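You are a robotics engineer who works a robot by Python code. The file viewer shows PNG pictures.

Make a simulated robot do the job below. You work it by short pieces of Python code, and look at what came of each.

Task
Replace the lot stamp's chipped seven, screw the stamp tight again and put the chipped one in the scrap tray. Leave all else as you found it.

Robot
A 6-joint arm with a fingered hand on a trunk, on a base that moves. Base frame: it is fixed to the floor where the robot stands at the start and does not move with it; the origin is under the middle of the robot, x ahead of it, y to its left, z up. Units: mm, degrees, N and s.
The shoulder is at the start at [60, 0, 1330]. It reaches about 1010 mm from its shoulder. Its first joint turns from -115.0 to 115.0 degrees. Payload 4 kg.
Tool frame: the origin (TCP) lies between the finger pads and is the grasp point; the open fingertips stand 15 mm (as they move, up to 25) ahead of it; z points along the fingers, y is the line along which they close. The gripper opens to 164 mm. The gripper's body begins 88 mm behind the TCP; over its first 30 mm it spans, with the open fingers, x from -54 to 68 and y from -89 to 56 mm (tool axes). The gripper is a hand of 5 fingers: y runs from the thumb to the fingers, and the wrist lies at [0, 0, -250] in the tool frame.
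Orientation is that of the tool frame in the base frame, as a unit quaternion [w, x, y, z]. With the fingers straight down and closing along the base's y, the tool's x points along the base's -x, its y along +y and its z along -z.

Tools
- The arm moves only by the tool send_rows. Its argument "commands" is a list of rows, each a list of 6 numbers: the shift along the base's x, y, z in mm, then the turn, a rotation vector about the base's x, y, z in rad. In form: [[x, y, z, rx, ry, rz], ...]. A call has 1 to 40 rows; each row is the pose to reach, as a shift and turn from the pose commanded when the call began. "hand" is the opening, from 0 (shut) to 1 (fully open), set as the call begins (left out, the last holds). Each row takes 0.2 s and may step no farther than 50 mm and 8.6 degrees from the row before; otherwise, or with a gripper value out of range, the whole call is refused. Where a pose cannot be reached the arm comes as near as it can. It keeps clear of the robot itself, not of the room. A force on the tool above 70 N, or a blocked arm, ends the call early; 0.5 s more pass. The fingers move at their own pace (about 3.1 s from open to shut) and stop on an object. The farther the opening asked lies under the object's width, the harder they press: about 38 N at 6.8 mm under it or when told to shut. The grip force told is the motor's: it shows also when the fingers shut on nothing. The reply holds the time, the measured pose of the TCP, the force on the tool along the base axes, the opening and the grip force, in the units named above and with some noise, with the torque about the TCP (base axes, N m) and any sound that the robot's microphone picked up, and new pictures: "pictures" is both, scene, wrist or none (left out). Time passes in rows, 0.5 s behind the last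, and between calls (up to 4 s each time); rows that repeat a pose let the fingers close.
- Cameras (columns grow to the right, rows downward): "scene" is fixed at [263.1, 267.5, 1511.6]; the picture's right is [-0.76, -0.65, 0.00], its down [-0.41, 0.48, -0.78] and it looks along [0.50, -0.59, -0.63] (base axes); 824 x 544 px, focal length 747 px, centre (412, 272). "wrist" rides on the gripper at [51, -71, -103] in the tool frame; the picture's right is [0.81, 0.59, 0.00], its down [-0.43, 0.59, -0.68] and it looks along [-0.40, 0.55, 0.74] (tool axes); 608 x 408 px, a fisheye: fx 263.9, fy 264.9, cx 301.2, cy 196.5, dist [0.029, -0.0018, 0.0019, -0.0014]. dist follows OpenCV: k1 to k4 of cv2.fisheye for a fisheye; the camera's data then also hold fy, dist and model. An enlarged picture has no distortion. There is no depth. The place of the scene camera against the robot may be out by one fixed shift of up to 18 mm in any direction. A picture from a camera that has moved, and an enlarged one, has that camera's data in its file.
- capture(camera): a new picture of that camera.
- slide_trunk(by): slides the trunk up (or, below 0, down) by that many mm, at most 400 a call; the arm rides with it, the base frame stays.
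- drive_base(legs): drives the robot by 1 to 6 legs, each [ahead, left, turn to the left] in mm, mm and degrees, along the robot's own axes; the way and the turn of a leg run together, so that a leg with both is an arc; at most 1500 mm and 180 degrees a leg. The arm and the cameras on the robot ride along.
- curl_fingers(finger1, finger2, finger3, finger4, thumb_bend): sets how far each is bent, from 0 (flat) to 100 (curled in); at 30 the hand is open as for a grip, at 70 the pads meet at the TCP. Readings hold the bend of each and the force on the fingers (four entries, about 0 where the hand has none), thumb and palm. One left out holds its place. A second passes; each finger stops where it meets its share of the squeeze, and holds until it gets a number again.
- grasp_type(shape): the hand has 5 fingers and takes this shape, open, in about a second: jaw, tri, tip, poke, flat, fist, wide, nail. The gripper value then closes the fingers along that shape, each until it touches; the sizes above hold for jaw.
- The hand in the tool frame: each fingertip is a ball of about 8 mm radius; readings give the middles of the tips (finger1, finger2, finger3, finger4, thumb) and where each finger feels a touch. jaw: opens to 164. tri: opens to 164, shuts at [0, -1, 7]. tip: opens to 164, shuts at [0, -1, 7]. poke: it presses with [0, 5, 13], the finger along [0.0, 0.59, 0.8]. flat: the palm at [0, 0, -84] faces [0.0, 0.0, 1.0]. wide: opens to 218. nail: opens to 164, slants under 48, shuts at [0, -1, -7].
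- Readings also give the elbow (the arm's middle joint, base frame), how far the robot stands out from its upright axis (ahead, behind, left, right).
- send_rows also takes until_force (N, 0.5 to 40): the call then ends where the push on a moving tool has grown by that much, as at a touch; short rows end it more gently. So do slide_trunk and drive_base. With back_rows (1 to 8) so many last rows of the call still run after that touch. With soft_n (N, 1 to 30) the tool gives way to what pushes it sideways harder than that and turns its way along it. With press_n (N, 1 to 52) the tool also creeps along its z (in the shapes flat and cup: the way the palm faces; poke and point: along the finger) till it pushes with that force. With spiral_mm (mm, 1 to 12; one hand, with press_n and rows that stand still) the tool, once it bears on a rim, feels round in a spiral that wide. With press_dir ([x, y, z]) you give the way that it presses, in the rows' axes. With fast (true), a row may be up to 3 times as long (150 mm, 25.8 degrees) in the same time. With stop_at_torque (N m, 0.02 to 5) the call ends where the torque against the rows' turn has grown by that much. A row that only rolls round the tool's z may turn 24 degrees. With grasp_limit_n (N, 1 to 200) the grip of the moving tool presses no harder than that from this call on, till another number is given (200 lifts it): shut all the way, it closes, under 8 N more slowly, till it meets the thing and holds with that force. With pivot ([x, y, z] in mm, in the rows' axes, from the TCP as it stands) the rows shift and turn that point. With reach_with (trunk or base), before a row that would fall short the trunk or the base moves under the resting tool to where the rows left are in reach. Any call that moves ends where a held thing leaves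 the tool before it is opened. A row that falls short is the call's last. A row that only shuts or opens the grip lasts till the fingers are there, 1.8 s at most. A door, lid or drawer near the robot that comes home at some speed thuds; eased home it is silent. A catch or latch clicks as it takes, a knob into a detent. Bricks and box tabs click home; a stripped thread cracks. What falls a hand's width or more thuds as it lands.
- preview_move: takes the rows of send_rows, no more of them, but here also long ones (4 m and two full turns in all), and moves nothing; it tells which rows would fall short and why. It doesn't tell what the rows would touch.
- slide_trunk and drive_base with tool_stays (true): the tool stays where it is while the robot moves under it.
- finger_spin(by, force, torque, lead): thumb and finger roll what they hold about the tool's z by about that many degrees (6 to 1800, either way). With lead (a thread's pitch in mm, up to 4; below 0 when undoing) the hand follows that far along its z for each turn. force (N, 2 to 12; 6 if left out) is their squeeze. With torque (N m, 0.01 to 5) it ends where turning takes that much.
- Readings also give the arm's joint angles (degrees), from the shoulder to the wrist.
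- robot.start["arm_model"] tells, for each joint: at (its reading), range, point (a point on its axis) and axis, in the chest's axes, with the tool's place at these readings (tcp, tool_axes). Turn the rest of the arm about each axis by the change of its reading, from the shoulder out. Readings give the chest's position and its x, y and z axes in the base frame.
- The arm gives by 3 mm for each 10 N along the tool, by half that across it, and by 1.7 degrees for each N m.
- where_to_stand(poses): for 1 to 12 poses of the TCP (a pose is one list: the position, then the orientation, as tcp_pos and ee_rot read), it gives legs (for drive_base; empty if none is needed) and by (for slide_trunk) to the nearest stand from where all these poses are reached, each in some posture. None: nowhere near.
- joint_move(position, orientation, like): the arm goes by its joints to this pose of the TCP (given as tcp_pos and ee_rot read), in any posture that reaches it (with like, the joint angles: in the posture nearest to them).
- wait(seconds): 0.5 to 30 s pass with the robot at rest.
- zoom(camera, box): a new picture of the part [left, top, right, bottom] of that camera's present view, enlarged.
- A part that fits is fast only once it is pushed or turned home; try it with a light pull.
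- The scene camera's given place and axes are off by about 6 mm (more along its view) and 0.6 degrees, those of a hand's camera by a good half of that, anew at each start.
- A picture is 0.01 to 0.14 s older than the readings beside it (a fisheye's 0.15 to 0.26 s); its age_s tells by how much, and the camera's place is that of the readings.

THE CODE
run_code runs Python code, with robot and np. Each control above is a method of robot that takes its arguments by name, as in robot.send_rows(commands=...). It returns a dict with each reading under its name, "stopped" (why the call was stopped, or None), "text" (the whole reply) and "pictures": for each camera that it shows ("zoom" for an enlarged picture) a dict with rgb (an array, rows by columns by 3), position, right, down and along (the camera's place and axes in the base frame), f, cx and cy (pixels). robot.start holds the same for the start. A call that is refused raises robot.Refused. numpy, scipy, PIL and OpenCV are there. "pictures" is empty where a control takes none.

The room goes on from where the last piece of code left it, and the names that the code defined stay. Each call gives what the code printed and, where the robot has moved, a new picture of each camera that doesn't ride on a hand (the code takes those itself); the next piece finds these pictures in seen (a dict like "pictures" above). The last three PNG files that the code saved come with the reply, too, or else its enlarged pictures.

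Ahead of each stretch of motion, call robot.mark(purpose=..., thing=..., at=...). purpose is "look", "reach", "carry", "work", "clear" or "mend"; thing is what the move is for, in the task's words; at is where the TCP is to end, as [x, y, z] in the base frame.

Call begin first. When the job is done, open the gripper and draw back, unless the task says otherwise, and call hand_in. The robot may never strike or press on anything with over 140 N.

Request:
begin()

```text
The code runs in /workdir/runs/start0.
time: 0.0
tcp_pos: [372.9, -321.3, 1087.5]
ee_rot: [-0.001, 0.0, 1.0, -0.001]
wrist_force: [0.3, 1.1, 0.6]
wrist_torque: [0.0, 0.02, 0.01]
gripper_width: 164.0
gripper_force: 0.1
shape: jaw
bend: [30.0, 30.0, 30.0, 30.0, 30.0]
finger forces: [0.0, 0.0, 0.0, 0.0, 0.1, 0.1]
fingertips: [[84.6, -27.9, 7.2], [53.5, 72.9, 6.7], [-53.4, 73.2, 6.8], [-85.1, -28.4, 7.2], [0.1, -89.9, 7.5]]
joint angles: [45.8, 23.1, 0.0, 120.0, 0.0, 36.9, -135.8]
elbow: [179.9, -123.1, 1636.9]
trunk travel left (down, up): [-858.0, 132.0]
robot x, y, heading: [-1.5, 2.0, 0.0]
stands out: [470.0, 308.0, 308.0, 421.0]
chest position: [-0.1, 0.2, 1329.1]
chest axes: [[1.0, 0.0, -0.0008], [0.0, 1.0, 0.0003], [0.0008, -0.0003, 1.0]]
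at 0 s; pictures: scene
```

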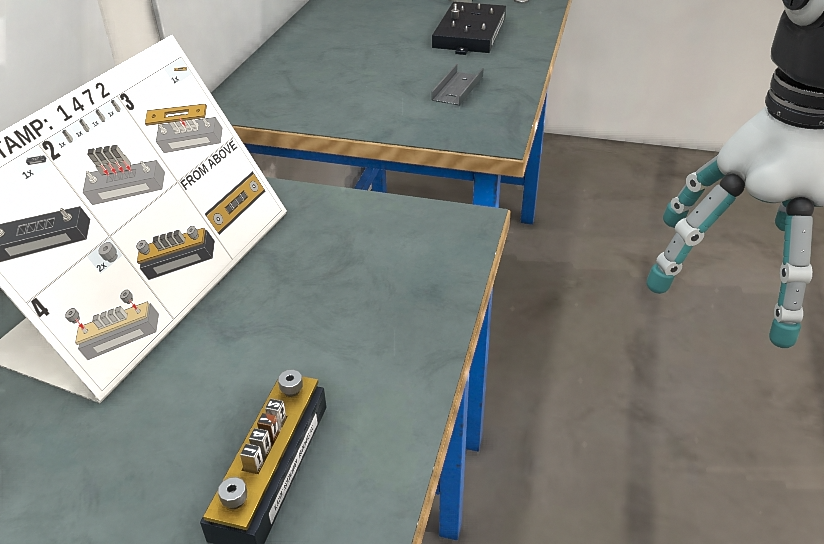

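```python
import numpy as np, json
from PIL import Image
print(robot.start.keys())
for k,v in robot.start.items():
    if k not in ('pictures','text'): print(k, v)
p=robot.start['pictures']['scene']
print({k:v for k,v in p.items() if k!='rgb'})
def sv(pic,name):
    Image.fromarray(np.asarray(pic['rgb']).astype(np.uint8)).save(name)
z=robot.zoom(camera='scene',box=[180,350,380,544]); sv(z['pictures']['zoom'],'z1.png')
z=robot.zoom(camera='scene',box=[0,30,300,410]); sv(z['pictures']['zoom'],'z2.png')
w=robot.capture(camera='wrist'); sv(w['pictures']['wrist'],'w0.png')
print({k:v for k,v in w['pictures']['wrist'].items() if k!='rgb'})
```

```text
dict_keys(['stopped', 'text', 'time', 'tcp_pos', 'ee_rot', 'wrist_force', 'wrist_torque', 'gripper_width', 'gripper_force', 'shape', 'bend', 'finger forces', 'fingertips', 'joint angles', 'elbow', 'trunk travel left (down, up)', 'robot x, y, heading', 'stands out', 'chest position', 'chest axes', 'pictures', 'arm_model'])
stopped None
time 0.0
tcp_pos [372.9, -321.3, 1087.5]
ee_rot [-0.001, 0.0, 1.0, -0.001]
wrist_force [0.3, 1.1, 0.6]
wrist_torque [0.0, 0.02, 0.01]
gripper_width 164.0
gripper_force 0.1
shape jaw
bend [30.0, 30.0, 30.0, 30.0, 30.0]
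finger forces [0.0, 0.0, 0.0, 0.0, 0.1, 0.1]
fingertips [[84.6, -27.9, 7.2], [53.5, 72.9, 6.7], [-53.4, 73.2, 6.8], [-85.1, -28.4, 7.2], [0.1, -89.9, 7.5]]
joint angles [45.8, 23.1, 0.0, 120.0, 0.0, 36.9, -135.8]
elbow [179.9, -123.1, 1636.9]
trunk travel left (down, up) [-858.0, 132.0]
robot x, y, heading [-1.5, 2.0, 0.0]
stands out [470.0, 308.0, 308.0, 421.0]
chest position [-0.1, 0.2, 1329.1]
chest axes [[1.0, 0.0, -0.0008], [0.0, 1.0, 0.0003], [0.0008, -0.0003, 1.0]]
arm_model {'at': [45.83, 23.09, 0.0, 119.97, -0.01, 36.94, -135.83], 'range': [[-112.0, 112.0], [-18.0, 155.0], [0.0, 0.0], [2.0, 147.0], [-164.0, 164.0], [-81.0, 81.0], [-172.0, 172.0]], 'point': [[59.0, 0.4, -99.6], [58.9, 0.4, 0.4], [87.7, -29.3, 97.8], [180.0, -124.4, 309.7], [255.9, -202.5, 229.8], [371.2, -321.1, 10.3], [371.3, -321.1, -59.7]], 'axis': [[0.0008, -0.0003, -1.0], [0.7173, 0.6967, 0.0004], [0.0, 0.0, 0.0], [0.7173, 0.6967, 0.0004], [0.4193, -0.4313, -0.7988], [0.7172, 0.6968, 0.0003], [0.0007, -0.0003, -1.0]], 'slides': [False, False, False, False, False, False, False], 'tcp': [371.4, -321.2, -239.8], 'tool_axes': [[-1.0, -0.0001, -0.0007], [-0.0001, 1.0, -0.0003], [0.0007, -0.0003, -1.0]]}
{'position': array([ 263.1,  267.5, 1511.6]), 'right': array([-0.7604, -0.6494,  0.    ]), 'down': array([-0.4086,  0.4784, -0.7773]), 'along': array([ 0.5048, -0.591 , -0.6292]), 'f': 747.3, 'cx': 412.0, 'cy': 272.0, 'age_s': 0.13}
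{'position': array([ 323.9, -391.9, 1191.1]), 'right': array([-0.81  ,  0.5865, -0.    ]), 'down': array([0.431 , 0.5953, 0.6781]), 'along': array([ 0.3977,  0.5492, -0.7349]), 'f': 263.9, 'cx': 301.2, 'cy': 196.5, 'fy': 264.9, 'dist': array([ 0.029 , -0.0018,  0.0019, -0.0014]), 'model': 'fisheye', 'age_s': 0.181}
at 0 s; pictures: z1.png, z2.png, w0.png
```

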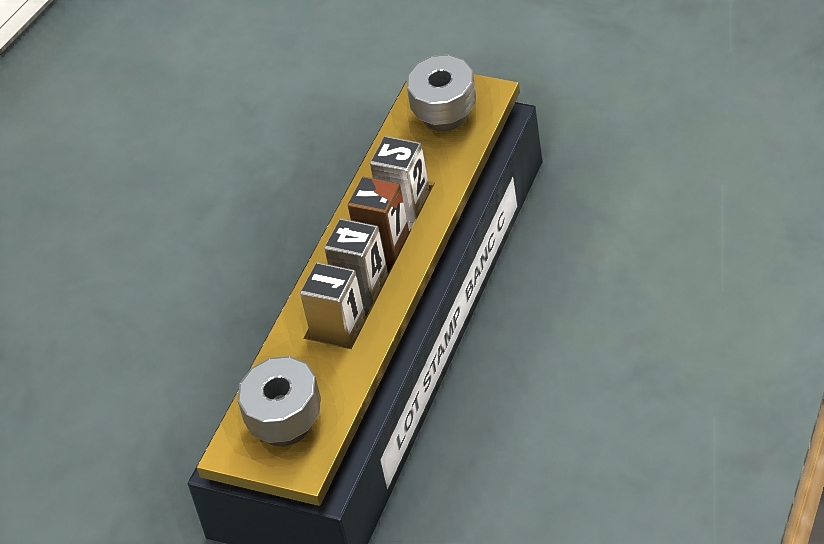

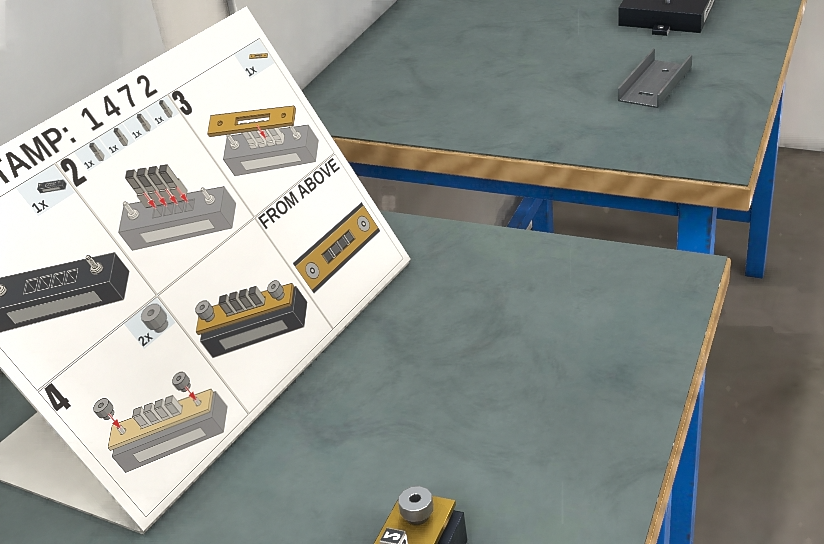

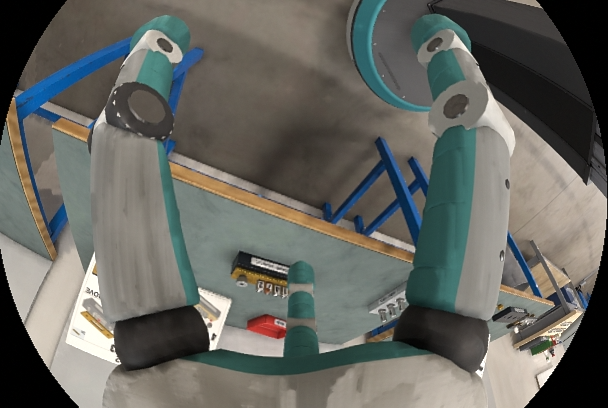

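```python
z=robot.zoom(camera='wrist',box=[210,230,330,350]); sv(z['pictures']['zoom'],'z1.png'); print({k:v for k,v in z['pictures']['zoom'].items() if k!='rgb'})
z=robot.zoom(camera='wrist',box=[340,260,440,350]); sv(z['pictures']['zoom'],'z2.png')
z=robot.zoom(camera='scene',box=[60,70,240,210]); sv(z['pictures']['zoom'],'z3.png')
```

```text
{'position': array([ 323.9, -391.9, 1191.1]), 'right': array([-0.81  ,  0.5865, -0.    ]), 'down': array([0.431 , 0.5953, 0.6781]), 'along': array([ 0.3977,  0.5492, -0.7349]), 'f': 1110.5, 'cx': 459.5, 'cy': -141.9, 'age_s': 0.181}
at 0 s; pictures: z1.png, z2.png, z3.png
```

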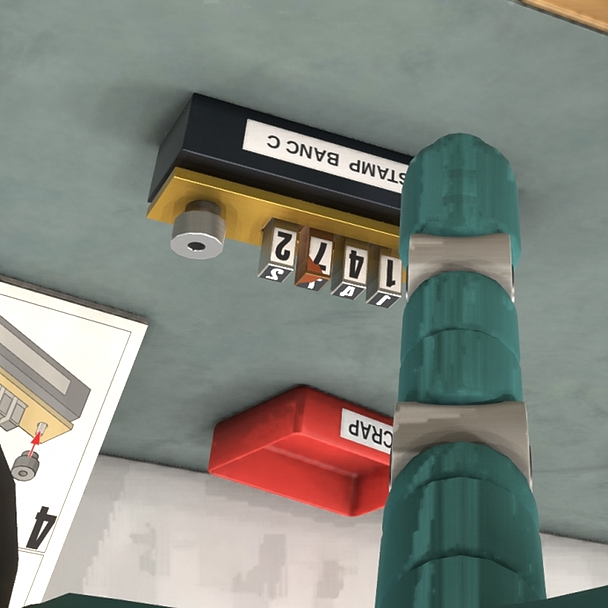

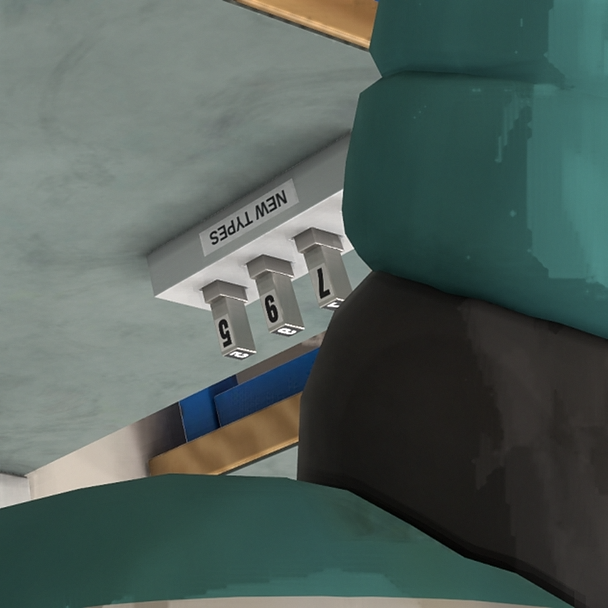

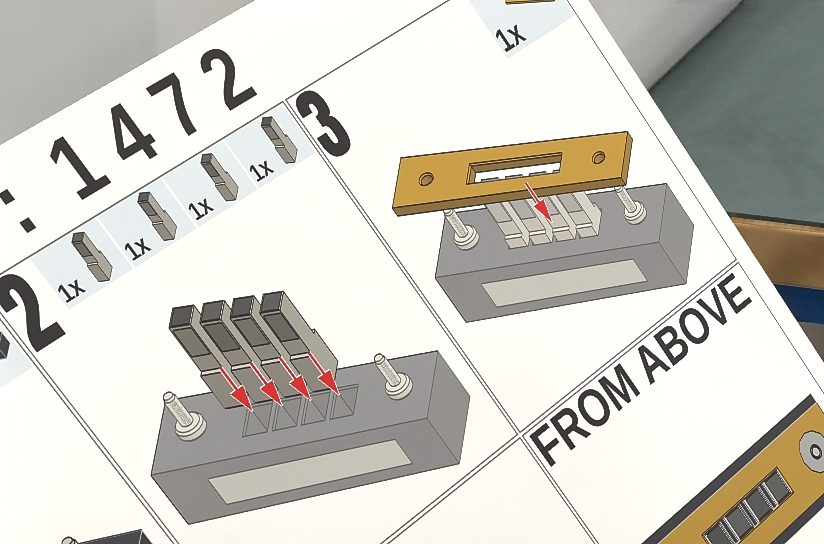

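```python
z=robot.zoom(camera='scene',box=[0,170,150,290]); sv(z['pictures']['zoom'],'z1.png')
z=robot.zoom(camera='scene',box=[40,220,230,370]); sv(z['pictures']['zoom'],'z2.png')
z=robot.zoom(camera='scene',box=[210,360,350,480]); sv(z['pictures']['zoom'],'z3.png'); zs=z['pictures']['zoom']; print({k:v for k,v in zs.items() if k!='rgb'})
```

```text
{'position': array([ 263.1,  267.5, 1511.6]), 'right': array([-0.7604, -0.6494,  0.    ]), 'down': array([-0.4086,  0.4784, -0.7773]), 'along': array([ 0.5048, -0.591 , -0.6292]), 'f': 3387.8, 'cx': 1010.4, 'cy': -398.9, 'age_s': 0.13}
at 0 s; pictures: z1.png, z2.png, z3.png
```

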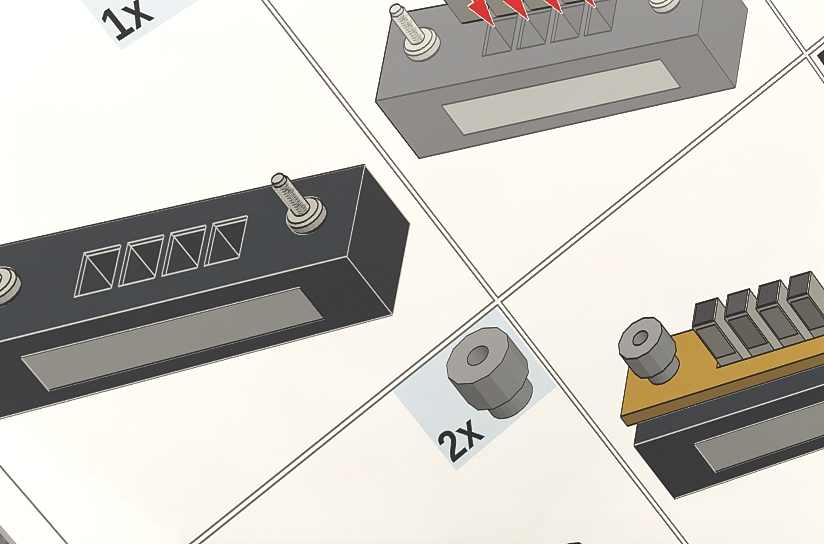

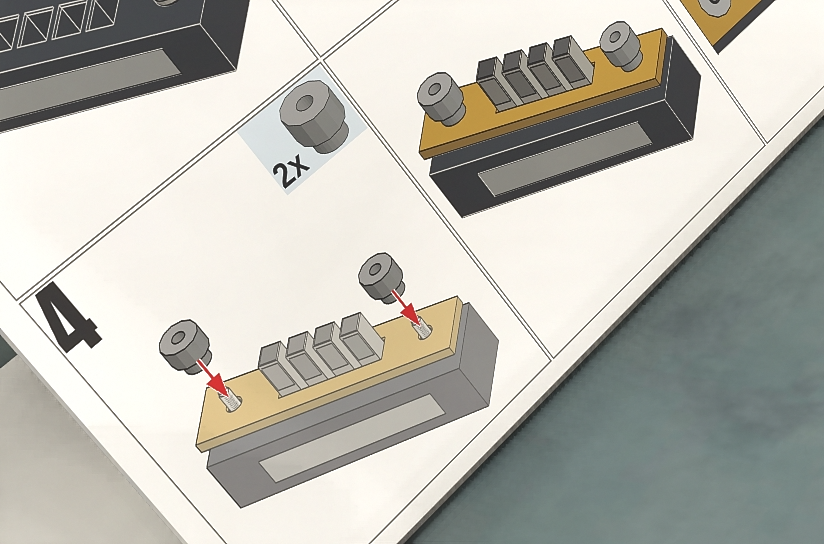

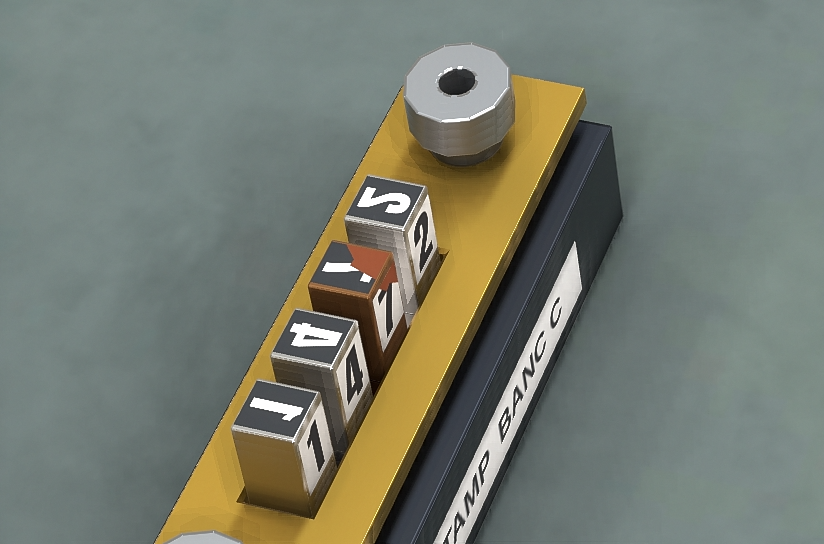

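```python
import cv2
from scipy.spatial.transform import Rotation as Rot
def ray(c,u,v):
    if c.get('model')=='fisheye':
        K=np.array([[c['f'],0,c['cx']],[0,c['fy'],c['cy']],[0,0,1.]])
        xd=(u-c['cx'])/c['f']; yd=(v-c['cy'])/c['fy']; td=np.hypot(xd,yd); k=c['dist']; t=td
        for _ in range(20):
            fv=t*(1+k[0]*t**2+k[1]*t**4+k[2]*t**6+k[3]*t**8)-td
            dv=1+3*k[0]*t**2+5*k[1]*t**4+7*k[2]*t**6+9*k[3]*t**8
            t-=fv/dv
        s=np.sin(t)/max(td,1e-9)
        d=xd*s*np.array(c['right'])+yd*s*np.array(c['down'])+np.cos(t)*np.array(c['along'])
    else:
        d=(u-c['cx'])/c['f']*np.array(c['right'])+(v-c['cy'])/c['f']*np.array(c['down'])+np.array(c['along'])
    return np.array(c['position'],float), d/np.linalg.norm(d)
def proj(c,P):
    q=np.array(P,float)-np.array(c['position'])
    x,y,z=q@np.array(c['right']),q@np.array(c['down']),q@np.array(c['along'])
    if c.get('model')=='fisheye':
        r=np.hypot(x,y); t=np.arctan2(r,z); k=c['dist']
        td=t*(1+k[0]*t**2+k[1]*t**4+k[2]*t**6+k[3]*t**8)
        return np.array([c['cx']+c['f']*td*x/r, c['cy']+c['fy']*td*y/r])
    return np.array([c['cx']+c['f']*x/z, c['cy']+c['f']*y/z])
def tri(rays):
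    A=np.zeros((3,3)); b=np.zeros(3)
    for o,d in rays:
        M=np.eye(3)-np.outer(d,d); A+=M; b+=M@o
    P=np.linalg.solve(A,b)
    return P,[round(float(np.linalg.norm(np.cross(P-o,d))),2) for o,d in rays]
def onz(c,u,v,z):
    o,d=ray(c,u,v); return o+d*(z-o[2])/d[2]
def zoom(cam,box,name=None):
    p=robot.zoom(camera=cam,box=[int(b) for b in box])['pictures']['zoom']
    if name: sv(p,name)
    return p
np.set_printoptions(precision=2,suppress=True)
zw=zoom('wrist',[210,230,330,350])
zs1=zoom('scene',[180,350,380,544])
for n,a,b in [('far nut top',(457,80),(197,245)),('2 top',(386,199),(274,275)),('1 top',(272,409),(381,300)),('4 top',(315,336),(346,291)),('base top corner',(611,126),(175,163)),('base bot corner',(623,216),(194,93)),('plate top corner',(585,88),(170,178))]:
    print(n,tri([ray(zs,*a),ray(zw,*b)]))
S0=robot.start['pictures']['scene']; W0=w['pictures']['wrist']
```

```text
far nut top (array([716.35, -63.49, 925.89]), [0.45, 0.45])
2 top (array([698.92, -26.58, 930.46]), [1.21, 1.21])
1 top (array([674.82,  26.85, 928.87]), [1.46, 1.46])
4 top (array([682.47,   8.43, 929.27]), [1.41, 1.41])
base top corner (array([701.73, -94.78, 899.53]), [4.23, 4.23])
base bot corner (array([700.7 , -95.45, 862.79]), [1.4, 1.4])
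plate top corner (array([707.33, -93.46, 906.75]), [1.79, 1.79])
at 0 s; pictures: 011_zoom.png, 012_zoom.png
```

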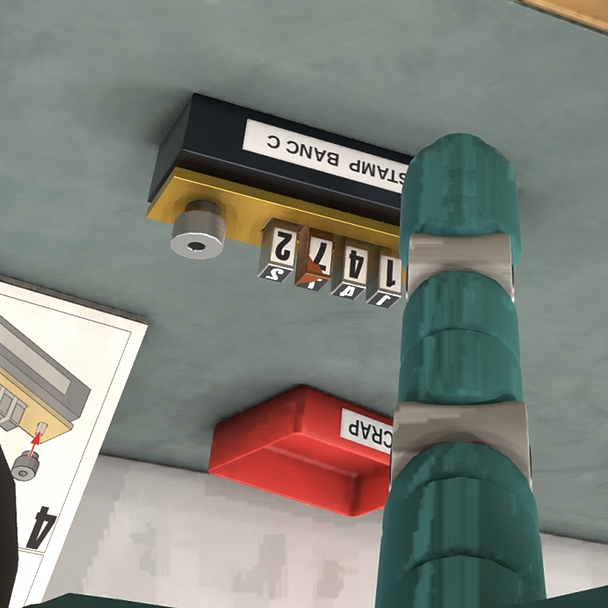

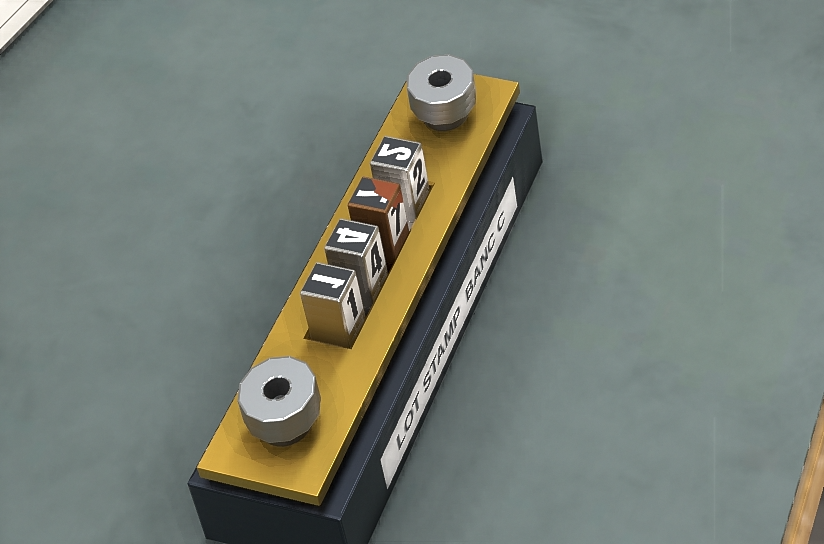

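```python
for n,(u,v),z in [('nutA',(440,77),926),('nutB',(276,387),926),('plate c1',(519,82),906.5),('plate c2',(318,497),906.5),('plate c3',(197,468),906.5),('slot1',(433,184),906.5),('slot2',(350,348),906.5),('slot3',(303,337),906.5),('base1',(535,104),897),('base2',(341,519),897),('base3',(189,483),897),('nutA l',(407,80),926),('nutA r',(475,80),926)]:
    print(n,onz(zs1,u,v,z))
for n,(u,v) in [('1a',(257,380)),('1b',(320,392)),('1c',(295,442)),('1d',(232,428)),('2a',(368,176)),('2b',(426,184)),('2c',(404,227)),('2d',(346,216))]:
    print(n,onz(zs,u,v,930))
for n,(u,v) in [('edge1',(510,210)),('edge2',(414,543)),('edge far',(290,181)),('sheet1',(100,402)),('sheet2',(287,212)),('sheet3',(0,366))]:
    print(n,onz(S0,u,v,863))
zr=zoom('wrist',[340,260,440,350])
for n,(u,v),z in [('rack corner',(147,255),863),('rack',(347,130),863),('5',(238,352),940),('9',(287,330),940),('7',(335,304),940)]:
    print(n,onz(zr,u,v,z))
for n,(u,v),z in [('tray',(303,385),863),('tray2',(215,423),863),('tray3',(390,415),863)]:
    print(n,onz(zw,u,v,z))
```

```text
nutA [715.87 -63.38 926.  ]
nutB [654.25  64.57 926.  ]
plate c1 [705.56 -92.6  906.5 ]
plate c2 [624.03  75.56 906.5 ]
plate c3 [662.35  94.36 906.5 ]
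slot1 [692.85 -36.3  906.5 ]
slot2 [660.37  31.25 906.5 ]
slot3 [676.22  38.83 906.5 ]
base1 [699.32 -94.22 897.  ]
base2 [617.78  72.87 897.  ]
base3 [666.07  96.82 897.  ]
nutA l [724.2  -54.24 926.  ]
nutA r [704.67 -70.92 926.  ]
1a [680.6   25.19 930.  ]
1b [668.    18.57 930.  ]
1c [662.05  30.43 930.  ]
1d [674.86  36.67 930.  ]
2a [706.04 -27.98 930.  ]
2b [694.32 -34.88 930.  ]
2c [688.62 -23.28 930.  ]
2d [700.85 -17.01 930.  ]
edge1 [ 767.29 -554.69  863.  ]
edge2 [515.53 -30.97 863.  ]
edge far [1086.6  -391.65  863.  ]
sheet1 [900.48  66.7  863.  ]
sheet2 [1023.85 -328.45  863.  ]
sheet3 [1041.65  113.33  863.  ]
rack corner [600.95 340.17 863.  ]
rack [447.28 261.99 863.  ]
5 [548.75 308.17 940.  ]
9 [515.9  294.54 940.  ]
7 [483.71 276.54 940.  ]
tray [892.77 202.9  863.  ]
tray2 [993.03 216.32 863.  ]
tray3 [876.1  282.04 863.  ]
at 0 s; pictures: 013_zoom.png
```

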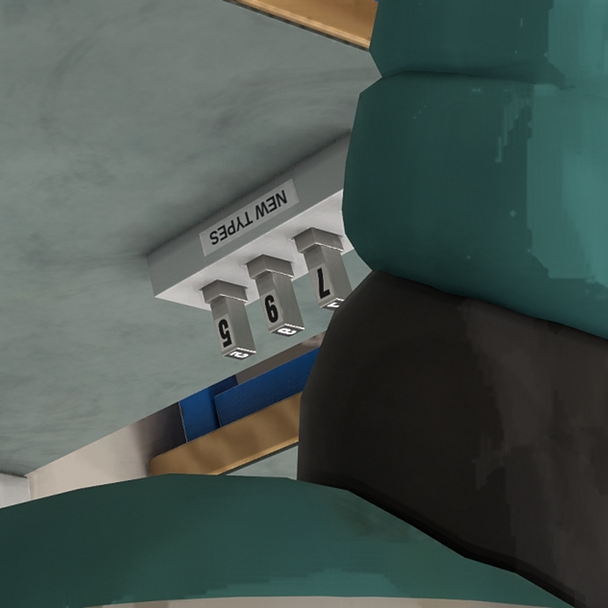

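```python
th=np.radians(25.7); U=np.array([np.cos(th),np.sin(th),0]); V=np.array([-np.sin(th),np.cos(th),0]); Z=np.array([0,0,1.])
def uv(P): P=np.array(P,float); return np.array([P@U,P@V,P[2]])
def xy(u,v,z): return u*U+v*V+z*Z
for n,(u,v),z in [('foot1',(382,142),0),('foot2',(418,162),0),('foot3',(197,52),0),('base',(352,40),200),('base',(380,100),200),('base',(420,110),200),('edge',(415,255),863),('edge',(180,172),863),('edge',(548,303),863)]:
    print(n,uv(onz(W0,u,v,z)))
for n,(u,v),z in [('leg near',(450,538),0),('leg far',(474,450),0)]:
    print(n,uv(onz(S0,u,v,z)))
za=zoom('wrist',[300,100,460,260],'z1.png')
zb=zoom('wrist',[400,220,600,400],'z2.png')
zc=zoom('wrist',[300,0,600,200],'z3.png')
def quat(psi,tilt=None):
    R=Rot.from_euler('z',psi,degrees=True)*Rot.from_quat([0,1,0,0])
    if tilt is not None: R=Rot.from_rotvec(tilt)*R
    q=R.as_quat(); return [q[3],q[0],q[1],q[2]]
poses=[list(xy(617,-368,925))+quat(-64.3),list(xy(617,-226,925))+quat(-64.3),list(xy(556,55,930))+quat(25.7),list(xy(930,-150,900))+quat(-64.3)]
print(robot.where_to_stand(poses=[[float(a) for a in p] for p in poses])['text'])
```

```text
foot1 [535.57 221.28   0.  ]
foot2 [525.74 497.82   0.  ]
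foot3 [ 535.22 -804.36    0.  ]
base [ 170.66 -260.23  200.  ]
base [311.53 -30.07 200.  ]
base [249.74 147.89 200.  ]
edge [424.78 -27.57 863.  ]
edge [ 435.47 -553.14  863.  ]
edge [ 443.33 1285.13  863.  ]
leg near [ 506.93 -787.35    0.  ]
leg far [  501.72 -1038.3      0.  ]
legs: [[375.0, -75.0, 0.0]]
by: 0.0
at 0 s; pictures: scene, z1.png, z2.png, z3.png
```

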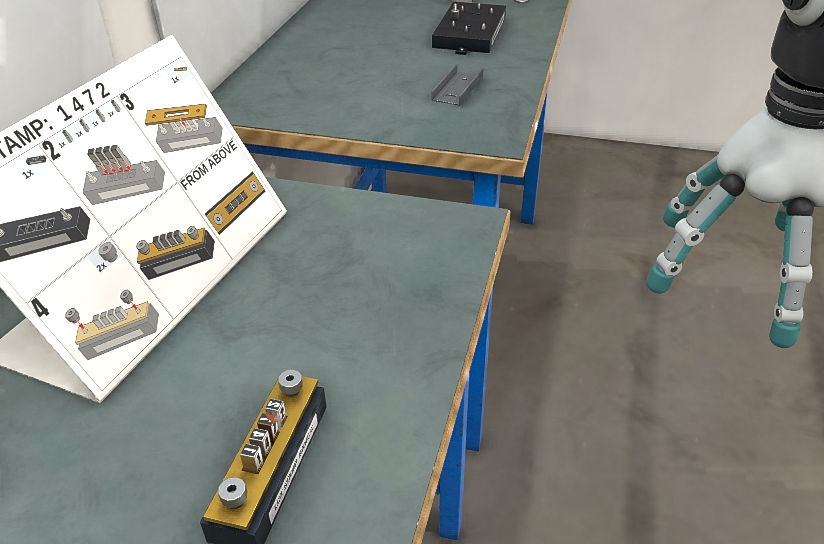

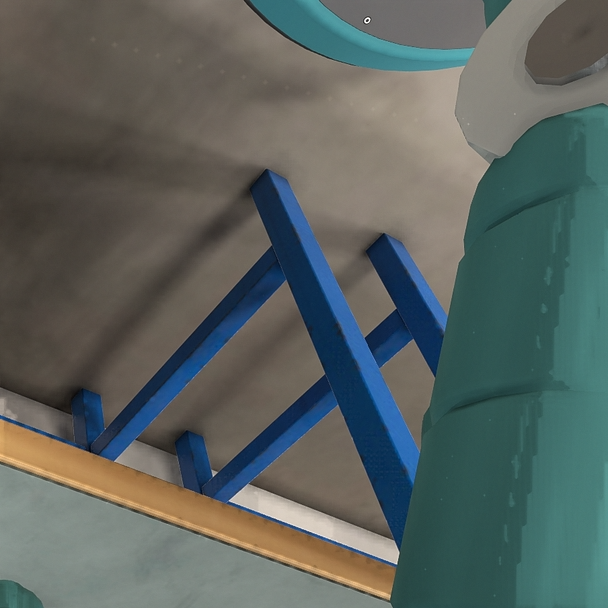

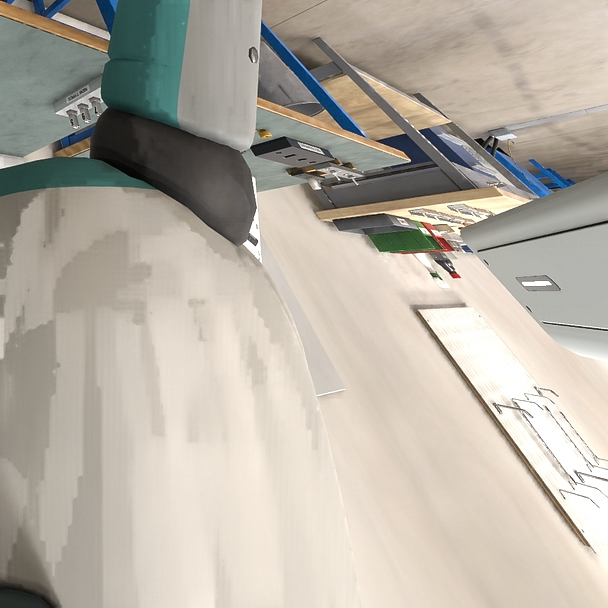

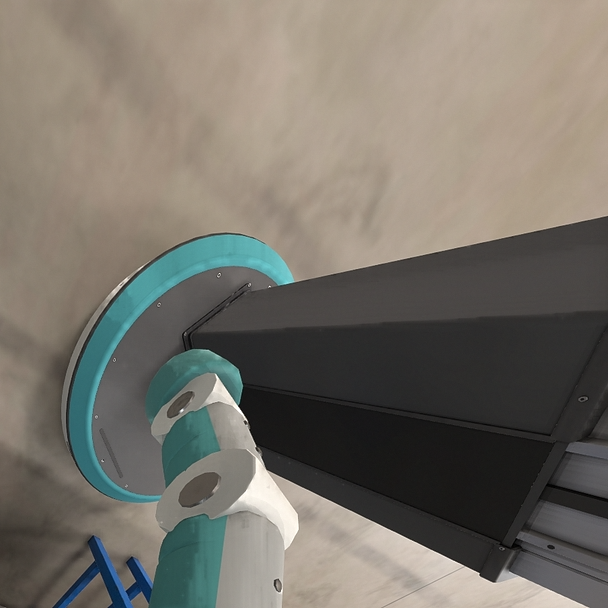

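```python
def show(r,keys=('stopped','time','tcp_pos','ee_rot','wrist_force','wrist_torque','gripper_width','gripper_force','shape','bend','finger forces','fingertips','joint angles')):
    for k in keys:
        if k in r: print(k,':',r[k])
tgt=xy(130+373,150-321,1087)
robot.mark(purpose='reach',thing='lot stamp',at=[float(a) for a in tgt])
r=robot.drive_base(legs=[[94,176,25.7]])
print(r['text'])
S1=r['pictures']['scene']; print({k:v for k,v in S1.items() if k!='rgb'})
W1=robot.capture(camera='wrist')['pictures']['wrist']; sv(W1,'w.png')
```

```text
time: 2.1
tcp_pos: [526.5, 60.7, 1088.0]
ee_rot: [-0.001, -0.221, 0.975, -0.001]
wrist_force: [-0.4, -0.1, -0.2]
wrist_torque: [-0.01, 0.0, -0.04]
gripper_width: 164.0
gripper_force: 0.1
shape: jaw
bend: [30.0, 30.0, 30.0, 30.0, 30.0]
finger forces: [0.1, 0.1, 0.0, 0.0, 0.1, 0.0]
fingertips: [[84.6, -27.9, 7.2], [53.5, 72.9, 6.7], [-53.4, 73.2, 6.8], [-85.1, -28.4, 7.2], [0.1, -89.9, 7.5]]
joint angles: [45.8, 23.2, 0.0, 119.9, -0.1, 37.0, -135.8]
elbow: [268.4, 155.4, 1639.6]
trunk travel left (down, up): [-858.0, 132.0]
robot x, y, heading: [47.5, 189.5, 25.6]
stands out: [470.0, 333.0, 308.0, 421.0]
chest position: [52.6, 190.9, 1329.4]
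chest axes: [[0.9026, 0.4305, -0.001], [-0.4305, 0.9026, 0.0], [0.0009, 0.0004, 1.0]]
{'position': array([ 263.1,  267.5, 1511.6]), 'right': array([-0.76, -0.65,  0.  ]), 'down': array([-0.41,  0.48, -0.78]), 'along': array([ 0.5 , -0.59, -0.63]), 'f': 747.3, 'cx': 412.0, 'cy': 272.0, 'age_s': 0.103}
at 2 s; pictures: scene, w.png
```

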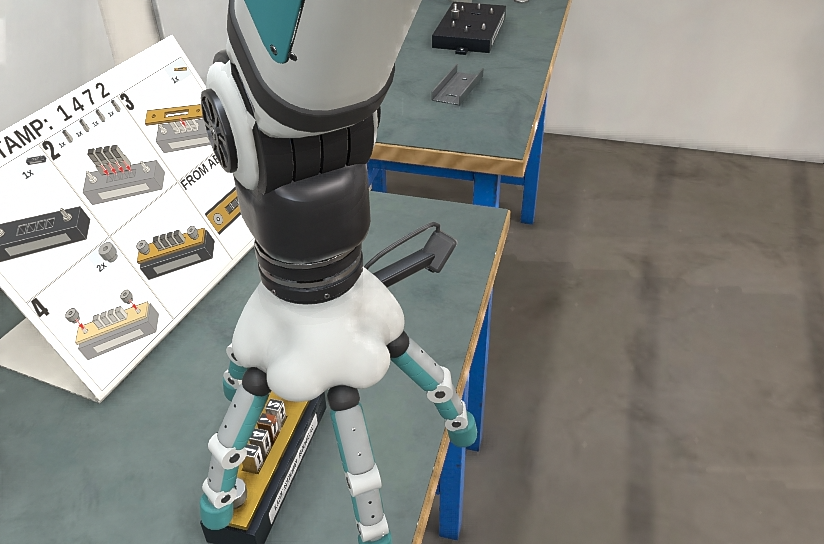

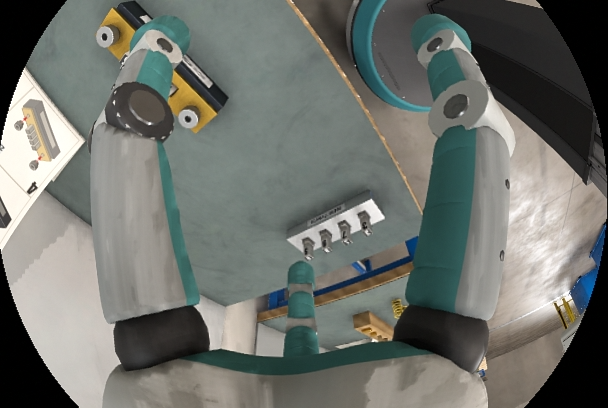

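```python
z1=zoom('wrist',[280,170,390,280],'z1.png')
z2=zoom('wrist',[150,60,250,150],'z2.png')
z3=zoom('wrist',[80,0,170,80],'z3.png')
P1=r
for z in (z1,z2,z3): print({k:v for k,v in z.items() if k!='rgb'})
```

```text
{'position': array([ 511.9,  -25.5, 1191.2]), 'right': array([-0.98,  0.18,  0.  ]), 'down': array([0.14, 0.72, 0.68]), 'along': array([ 0.12,  0.67, -0.74]), 'f': 1372.0, 'cx': 113.8, 'cy': 143.7, 'age_s': 0.187}
{'position': array([ 511.9,  -25.5, 1191.2]), 'right': array([-0.98,  0.18,  0.  ]), 'down': array([0.14, 0.72, 0.68]), 'along': array([ 0.12,  0.67, -0.74]), 'f': 1202.1, 'cx': 846.3, 'cy': 792.3, 'age_s': 0.187}
{'position': array([ 511.9,  -25.5, 1191.2]), 'right': array([-0.98,  0.18,  0.  ]), 'down': array([0.14, 0.72, 0.68]), 'along': array([ 0.12,  0.67, -0.74]), 'f': 723.2, 'cx': 1024.7, 'cy': 941.5, 'age_s': 0.187}
at 2 s; pictures: z1.png, z2.png, z3.png
```

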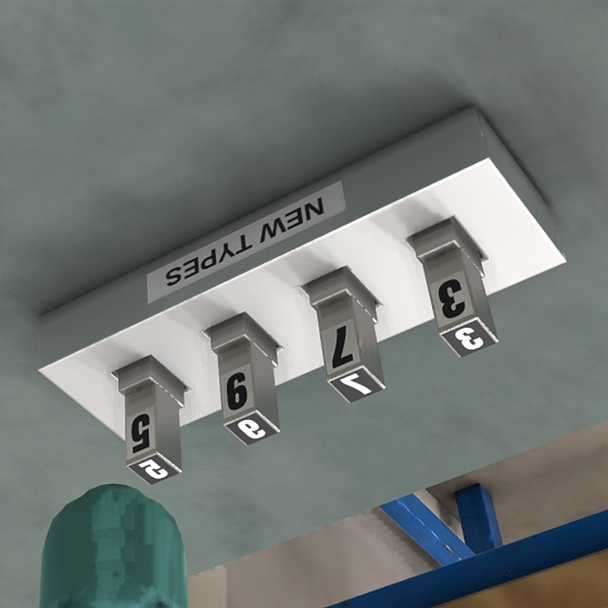

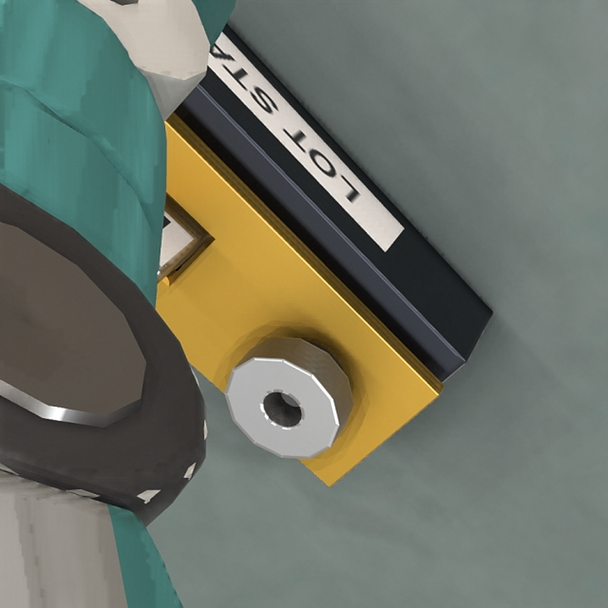

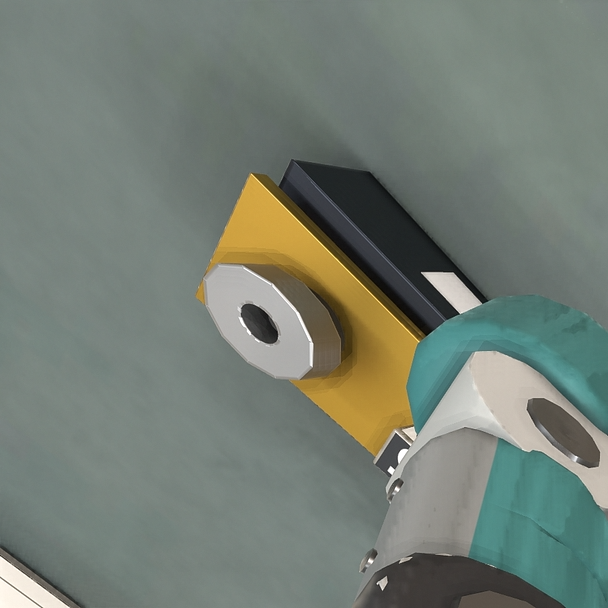

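```python
OBS=[]  # (view, cam dict, point name, u, v)
def ob(view,c,name,u,v): OBS.append((view,{k:c[k] for k in c if k!='rgb'},name,u,v))
for n,a,b in [('nutA',(457,80),(197,245)),('t2',(386,199),(274,275)),('t1',(272,409),(381,300)),('t4',(315,336),(346,291)),('bbFR',(623,216),(194,93)),('ptFR',(585,88),(170,178))]:
    ob('S',zs,n,*a); ob('W0',zw,n,*b)
ob('S',zs1,'nutB',276,387); ob('S',zs1,'ptFL',318,497); ob('S',zs1,'ptBL',197,468)
ob('W1',z2,'nutB',283,409); ob('W1',z2,'ptFL',438,394); ob('W1',z2,'ptBL',330,487)
ob('W1',z3,'nutA',259,322); ob('W1',z3,'ptFR',251,174); ob('W1',z3,'bbFR',371,172)
ob('W0',zr,'r5',238,352); ob('W0',zr,'r9',287,330); ob('W1',z1,'r5',154,468); ob('W1',z1,'r9',251,429)
for n in sorted(set(o[2] for o in OBS)):
    P,e=tri([ray(o[1],o[3],o[4]) for o in OBS if o[2]==n]); print(n,uv(P),e,[o[0] for o in OBS if o[2]==n])
robot.mark(purpose='reach',thing='right nut of the stamp',at=[716,-63,925])
r=robot.grasp_type(shape='tip'); print(r['text'])
```

```text
bbFR [ 594.96 -387.89  861.18] [5.77, 1.86, 6.61] ['S', 'W0', 'W1']
nutA [ 622.05 -365.69  925.57] [4.72, 2.0, 5.96] ['S', 'W0', 'W1']
nutB [ 617.18 -222.02  935.37] [3.7, 3.7] ['S', 'W1']
ptBL [ 638.57 -200.29  914.3 ] [4.25, 4.25] ['S', 'W1']
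ptFL [ 597.32 -200.72  913.69] [4.87, 4.87] ['S', 'W1']
ptFR [ 601.66 -388.62  905.47] [5.84, 2.41, 6.66] ['S', 'W0', 'W1']
r5 [680.16  94.66 914.19] [0.08, 0.08] ['W0', 'W1']
r9 [640.03  95.25 914.64] [0.28, 0.28] ['W0', 'W1']
t1 [ 619.71 -268.44  928.87] [1.46, 1.46] ['S', 'W0']
t2 [ 618.26 -327.05  930.46] [1.21, 1.21] ['S', 'W0']
t4 [ 618.61 -288.36  929.27] [1.41, 1.41] ['S', 'W0']
time: 3.0
tcp_pos: [526.4, 60.2, 1088.1]
ee_rot: [-0.001, -0.221, 0.975, -0.001]
wrist_force: [-0.1, 0.2, 0.4]
wrist_torque: [-0.01, 0.03, 0.0]
gripper_width: 164.0
gripper_force: 0.1
shape: tip
bend: [8.0, 30.0, 30.0, 8.0, 21.0]
finger forces: [0.1, 0.0, 0.0, 0.0, 0.0, 0.0]
fingertips: [[110.4, -36.3, -9.3], [53.5, 72.9, 6.7], [-53.4, 73.2, 6.8], [-109.7, -35.6, -9.2], [0.1, -89.9, 7.5]]
joint angles: [45.8, 23.2, 0.0, 119.9, 0.0, 37.0, -135.8]
elbow: [268.4, 155.4, 1639.6]
trunk travel left (down, up): [-858.0, 132.0]
robot x, y, heading: [47.5, 189.5, 25.6]
stands out: [497.0, 333.0, 308.0, 421.0]
chest position: [52.5, 190.5, 1329.4]
chest axes: [[0.9027, 0.4303, -0.0008], [-0.4303, 0.9027, 0.0003], [0.0009, 0.0, 1.0]]
at 3 s; pictures: scene
```

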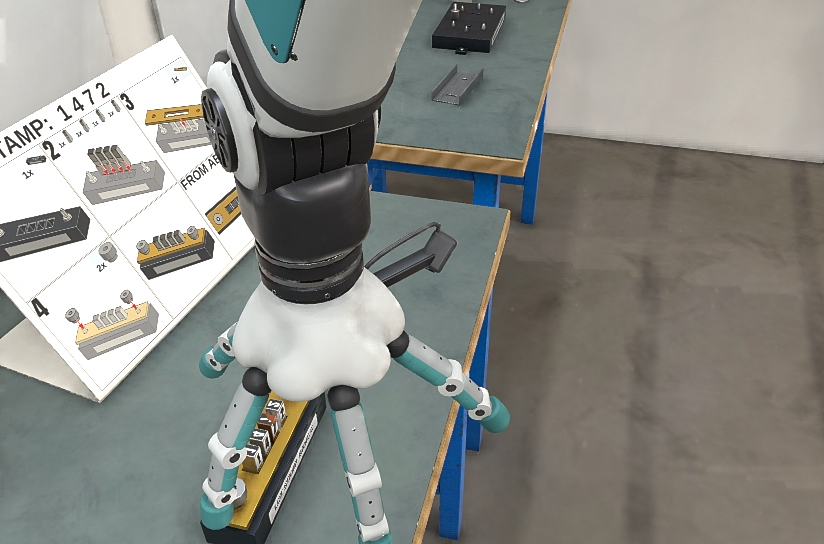

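```python
def Rq(q): return Rot.from_quat([q[1],q[2],q[3],q[0]])
def Rpsi(psi,tilt=None):
    R=Rot.from_euler('z',psi,degrees=True)*Rot.from_quat([0,1,0,0])
    return R if tilt is None else Rot.from_rotvec(tilt)*R
class St: pass
st=St(); st.r=r; st.p=np.array(r['tcp_pos']); st.R=Rq(r['ee_rot'])   # estimate of commanded pose
def rows_path(wps,step=40,astep=7.5,ease=True):
    # wps: list of (pos,R); polyline with rounded pace
    P=[st.p]+[np.array(w[0],float) for w in wps]; Rs=[st.R]+[w[1] if w[1] is not None else None for w in wps]
    for i in range(1,len(Rs)):
        if Rs[i] is None: Rs[i]=Rs[i-1]
    L=[max(np.linalg.norm(P[i+1]-P[i])/step,np.degrees((Rs[i+1]*Rs[i].inv()).magnitude())/astep,1e-6) for i in range(len(wps))]
    C=np.concatenate([[0],np.cumsum(L)]); T=C[-1]
    if ease and T>1.5:
        n=int(np.ceil(T+1.0)); wts=np.ones(n); wts[0]=0.6; wts[-1]=0.4
    else:
        n=max(1,int(np.ceil(T-1e-6))); wts=np.ones(n)
    S=np.cumsum(wts)/wts.sum()*T
    rows=[]
    for s in S:
        i=min(np.searchsorted(C,s-1e-9,side='right')-1,len(L)-1); t=min((s-C[i])/L[i],1)
        p=P[i]+(P[i+1]-P[i])*t; R=Rot.from_rotvec((Rs[i+1]*Rs[i].inv()).as_rotvec()*t)*Rs[i]
        rows.append([float(a) for a in list(p-st.p)+list((R*st.R.inv()).as_rotvec())])
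    return rows,P[-1],Rs[-1]
def brief(r):
    R=Rq(r['ee_rot']); yv=R.apply([0,1,0]); zv=R.apply([0,0,1])
    print('t',r['time'],'stop',r['stopped'],'| uv',uv(r['tcp_pos']),'psi %.2f'%(np.degrees(np.arctan2(yv[1],yv[0]))-90),'tilt',np.degrees(uv(zv)[:2]),'F',uv(r['wrist_force']),'T',r['wrist_torque'],'w',r['gripper_width'],'gf',r['gripper_force'],'ff',r['finger forces'])
    print('   tips',r['fingertips'])
    ex=[l for l in r['text'].split('\n') if not any(l.startswith(k) for k in ('time','tcp_pos','ee_rot','wrist_','gripper_','shape','bend','finger forces','fingertips','joint angles','elbow','trunk travel','robot x','stands out','chest'))]
    if ex: print('   ',ex)
def sync(r):
    st.r=r; st.p=np.array(r['tcp_pos'],float); st.R=Rq(r['ee_rot'])
def go(wps,step=40,astep=7.5,ease=True,hold=0,**kw):
    rows,p,R=rows_path(wps,step,astep,ease)
    rows+= [rows[-1]]*hold
    r=robot.send_rows(commands=rows,**kw)
    if r['stopped'] or 'press_n' in kw or 'soft_n' in kw: sync(r)
    else: st.r=r; st.p=p; st.R=R
    brief(r); return r
PSI=-64.3; R0=Rpsi(PSI)
VIEWS={'W0':robot.start,'W1':P1}
def wz(P,half,name=None,cam='wrist'):
    c=robot.capture(camera=cam)['pictures'][cam]; q=proj(c,P)
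    H,Wd=c['rgb'].shape[:2]
    hx=half if cam=='wrist' else half*824/544
    b=[max(0,q[0]-hx),max(0,q[1]-half),min(Wd,q[0]+hx),min(H,q[1]+half)]
    return zoom(cam,b,name)
robot.mark(purpose='reach',thing='right nut of the stamp',at=[float(a) for a in xy(620,-366,925)])
r=go([(xy(620,-366,990),R0)],hand=0.3)
VIEWS['W2']=r
W2=robot.capture(camera='wrist')['pictures']['wrist']; sv(W2,'w.png')
```

```text
t 6.7 stop None | uv [ 620.27 -367.77  991.6 ] psi -64.42 tilt [-0.07 -0.32] F [0.  0.  0.2] T [0.03, 0.02, -0.02] w 48.5 gf 0.0 ff [0.0, 0.0, 0.1, 0.0, 0.1, 0.0]
   tips [[113.5, -36.6, -10.5], [18.7, 25.4, 7.5], [-19.2, 26.1, 6.7], [-112.9, -37.2, -10.9], [-0.3, -33.1, 6.7]]
    ["joints allow a turn about the tool's z of: [220.0, -120.0]"]
at 7 s; pictures: scene, w.png
```

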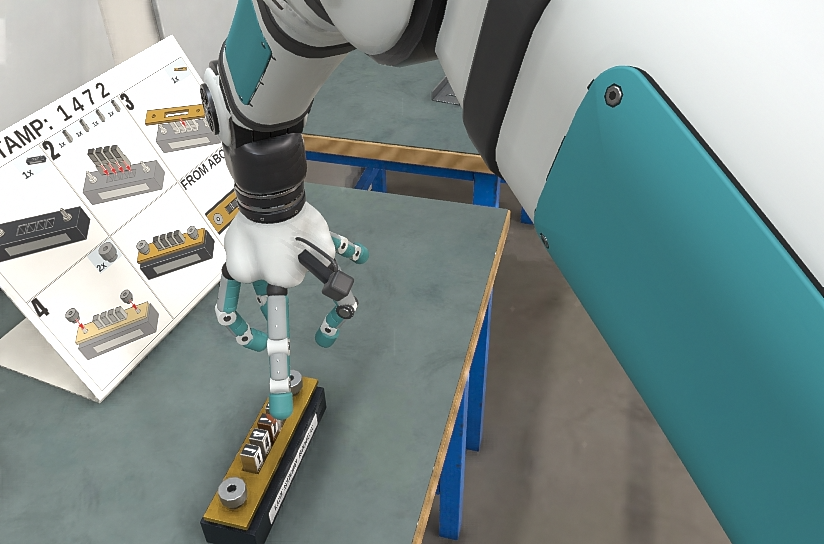

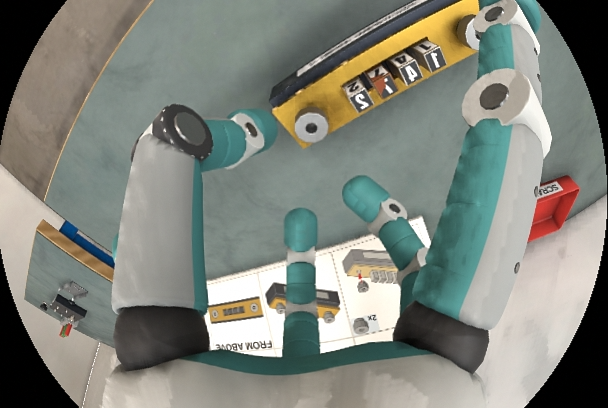

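```python
sync(r)
y1=zoom('wrist',[255,65,355,165],'z1.png')
y2=zoom('wrist',[335,20,455,130],'z2.png')
y3=zoom('wrist',[420,0,500,70],'z3.png')
for z in (y1,y2,y3): print({k:v for k,v in z.items() if k!='rgb'})
```

```text
{'position': array([ 631.7,  -46.6, 1093.7]), 'right': array([ 0.18,  0.98, -0.  ]), 'down': array([ 0.72, -0.13,  0.68]), 'along': array([ 0.67, -0.12, -0.73]), 'f': 1428.7, 'cx': 280.8, 'cy': 778.7, 'age_s': 0.2}
{'position': array([ 631.7,  -46.6, 1093.7]), 'right': array([ 0.18,  0.98, -0.  ]), 'down': array([ 0.72, -0.13,  0.68]), 'along': array([ 0.67, -0.12, -0.73]), 'f': 943.7, 'cx': -124.2, 'cy': 843.6, 'age_s': 0.2}
{'position': array([ 631.7,  -46.6, 1093.7]), 'right': array([ 0.18,  0.98, -0.  ]), 'down': array([ 0.72, -0.13,  0.68]), 'along': array([ 0.67, -0.12, -0.73]), 'f': 922.0, 'cx': -479.6, 'cy': 1093.4, 'age_s': 0.2}
at 7 s; pictures: z1.png, z2.png, z3.png
```

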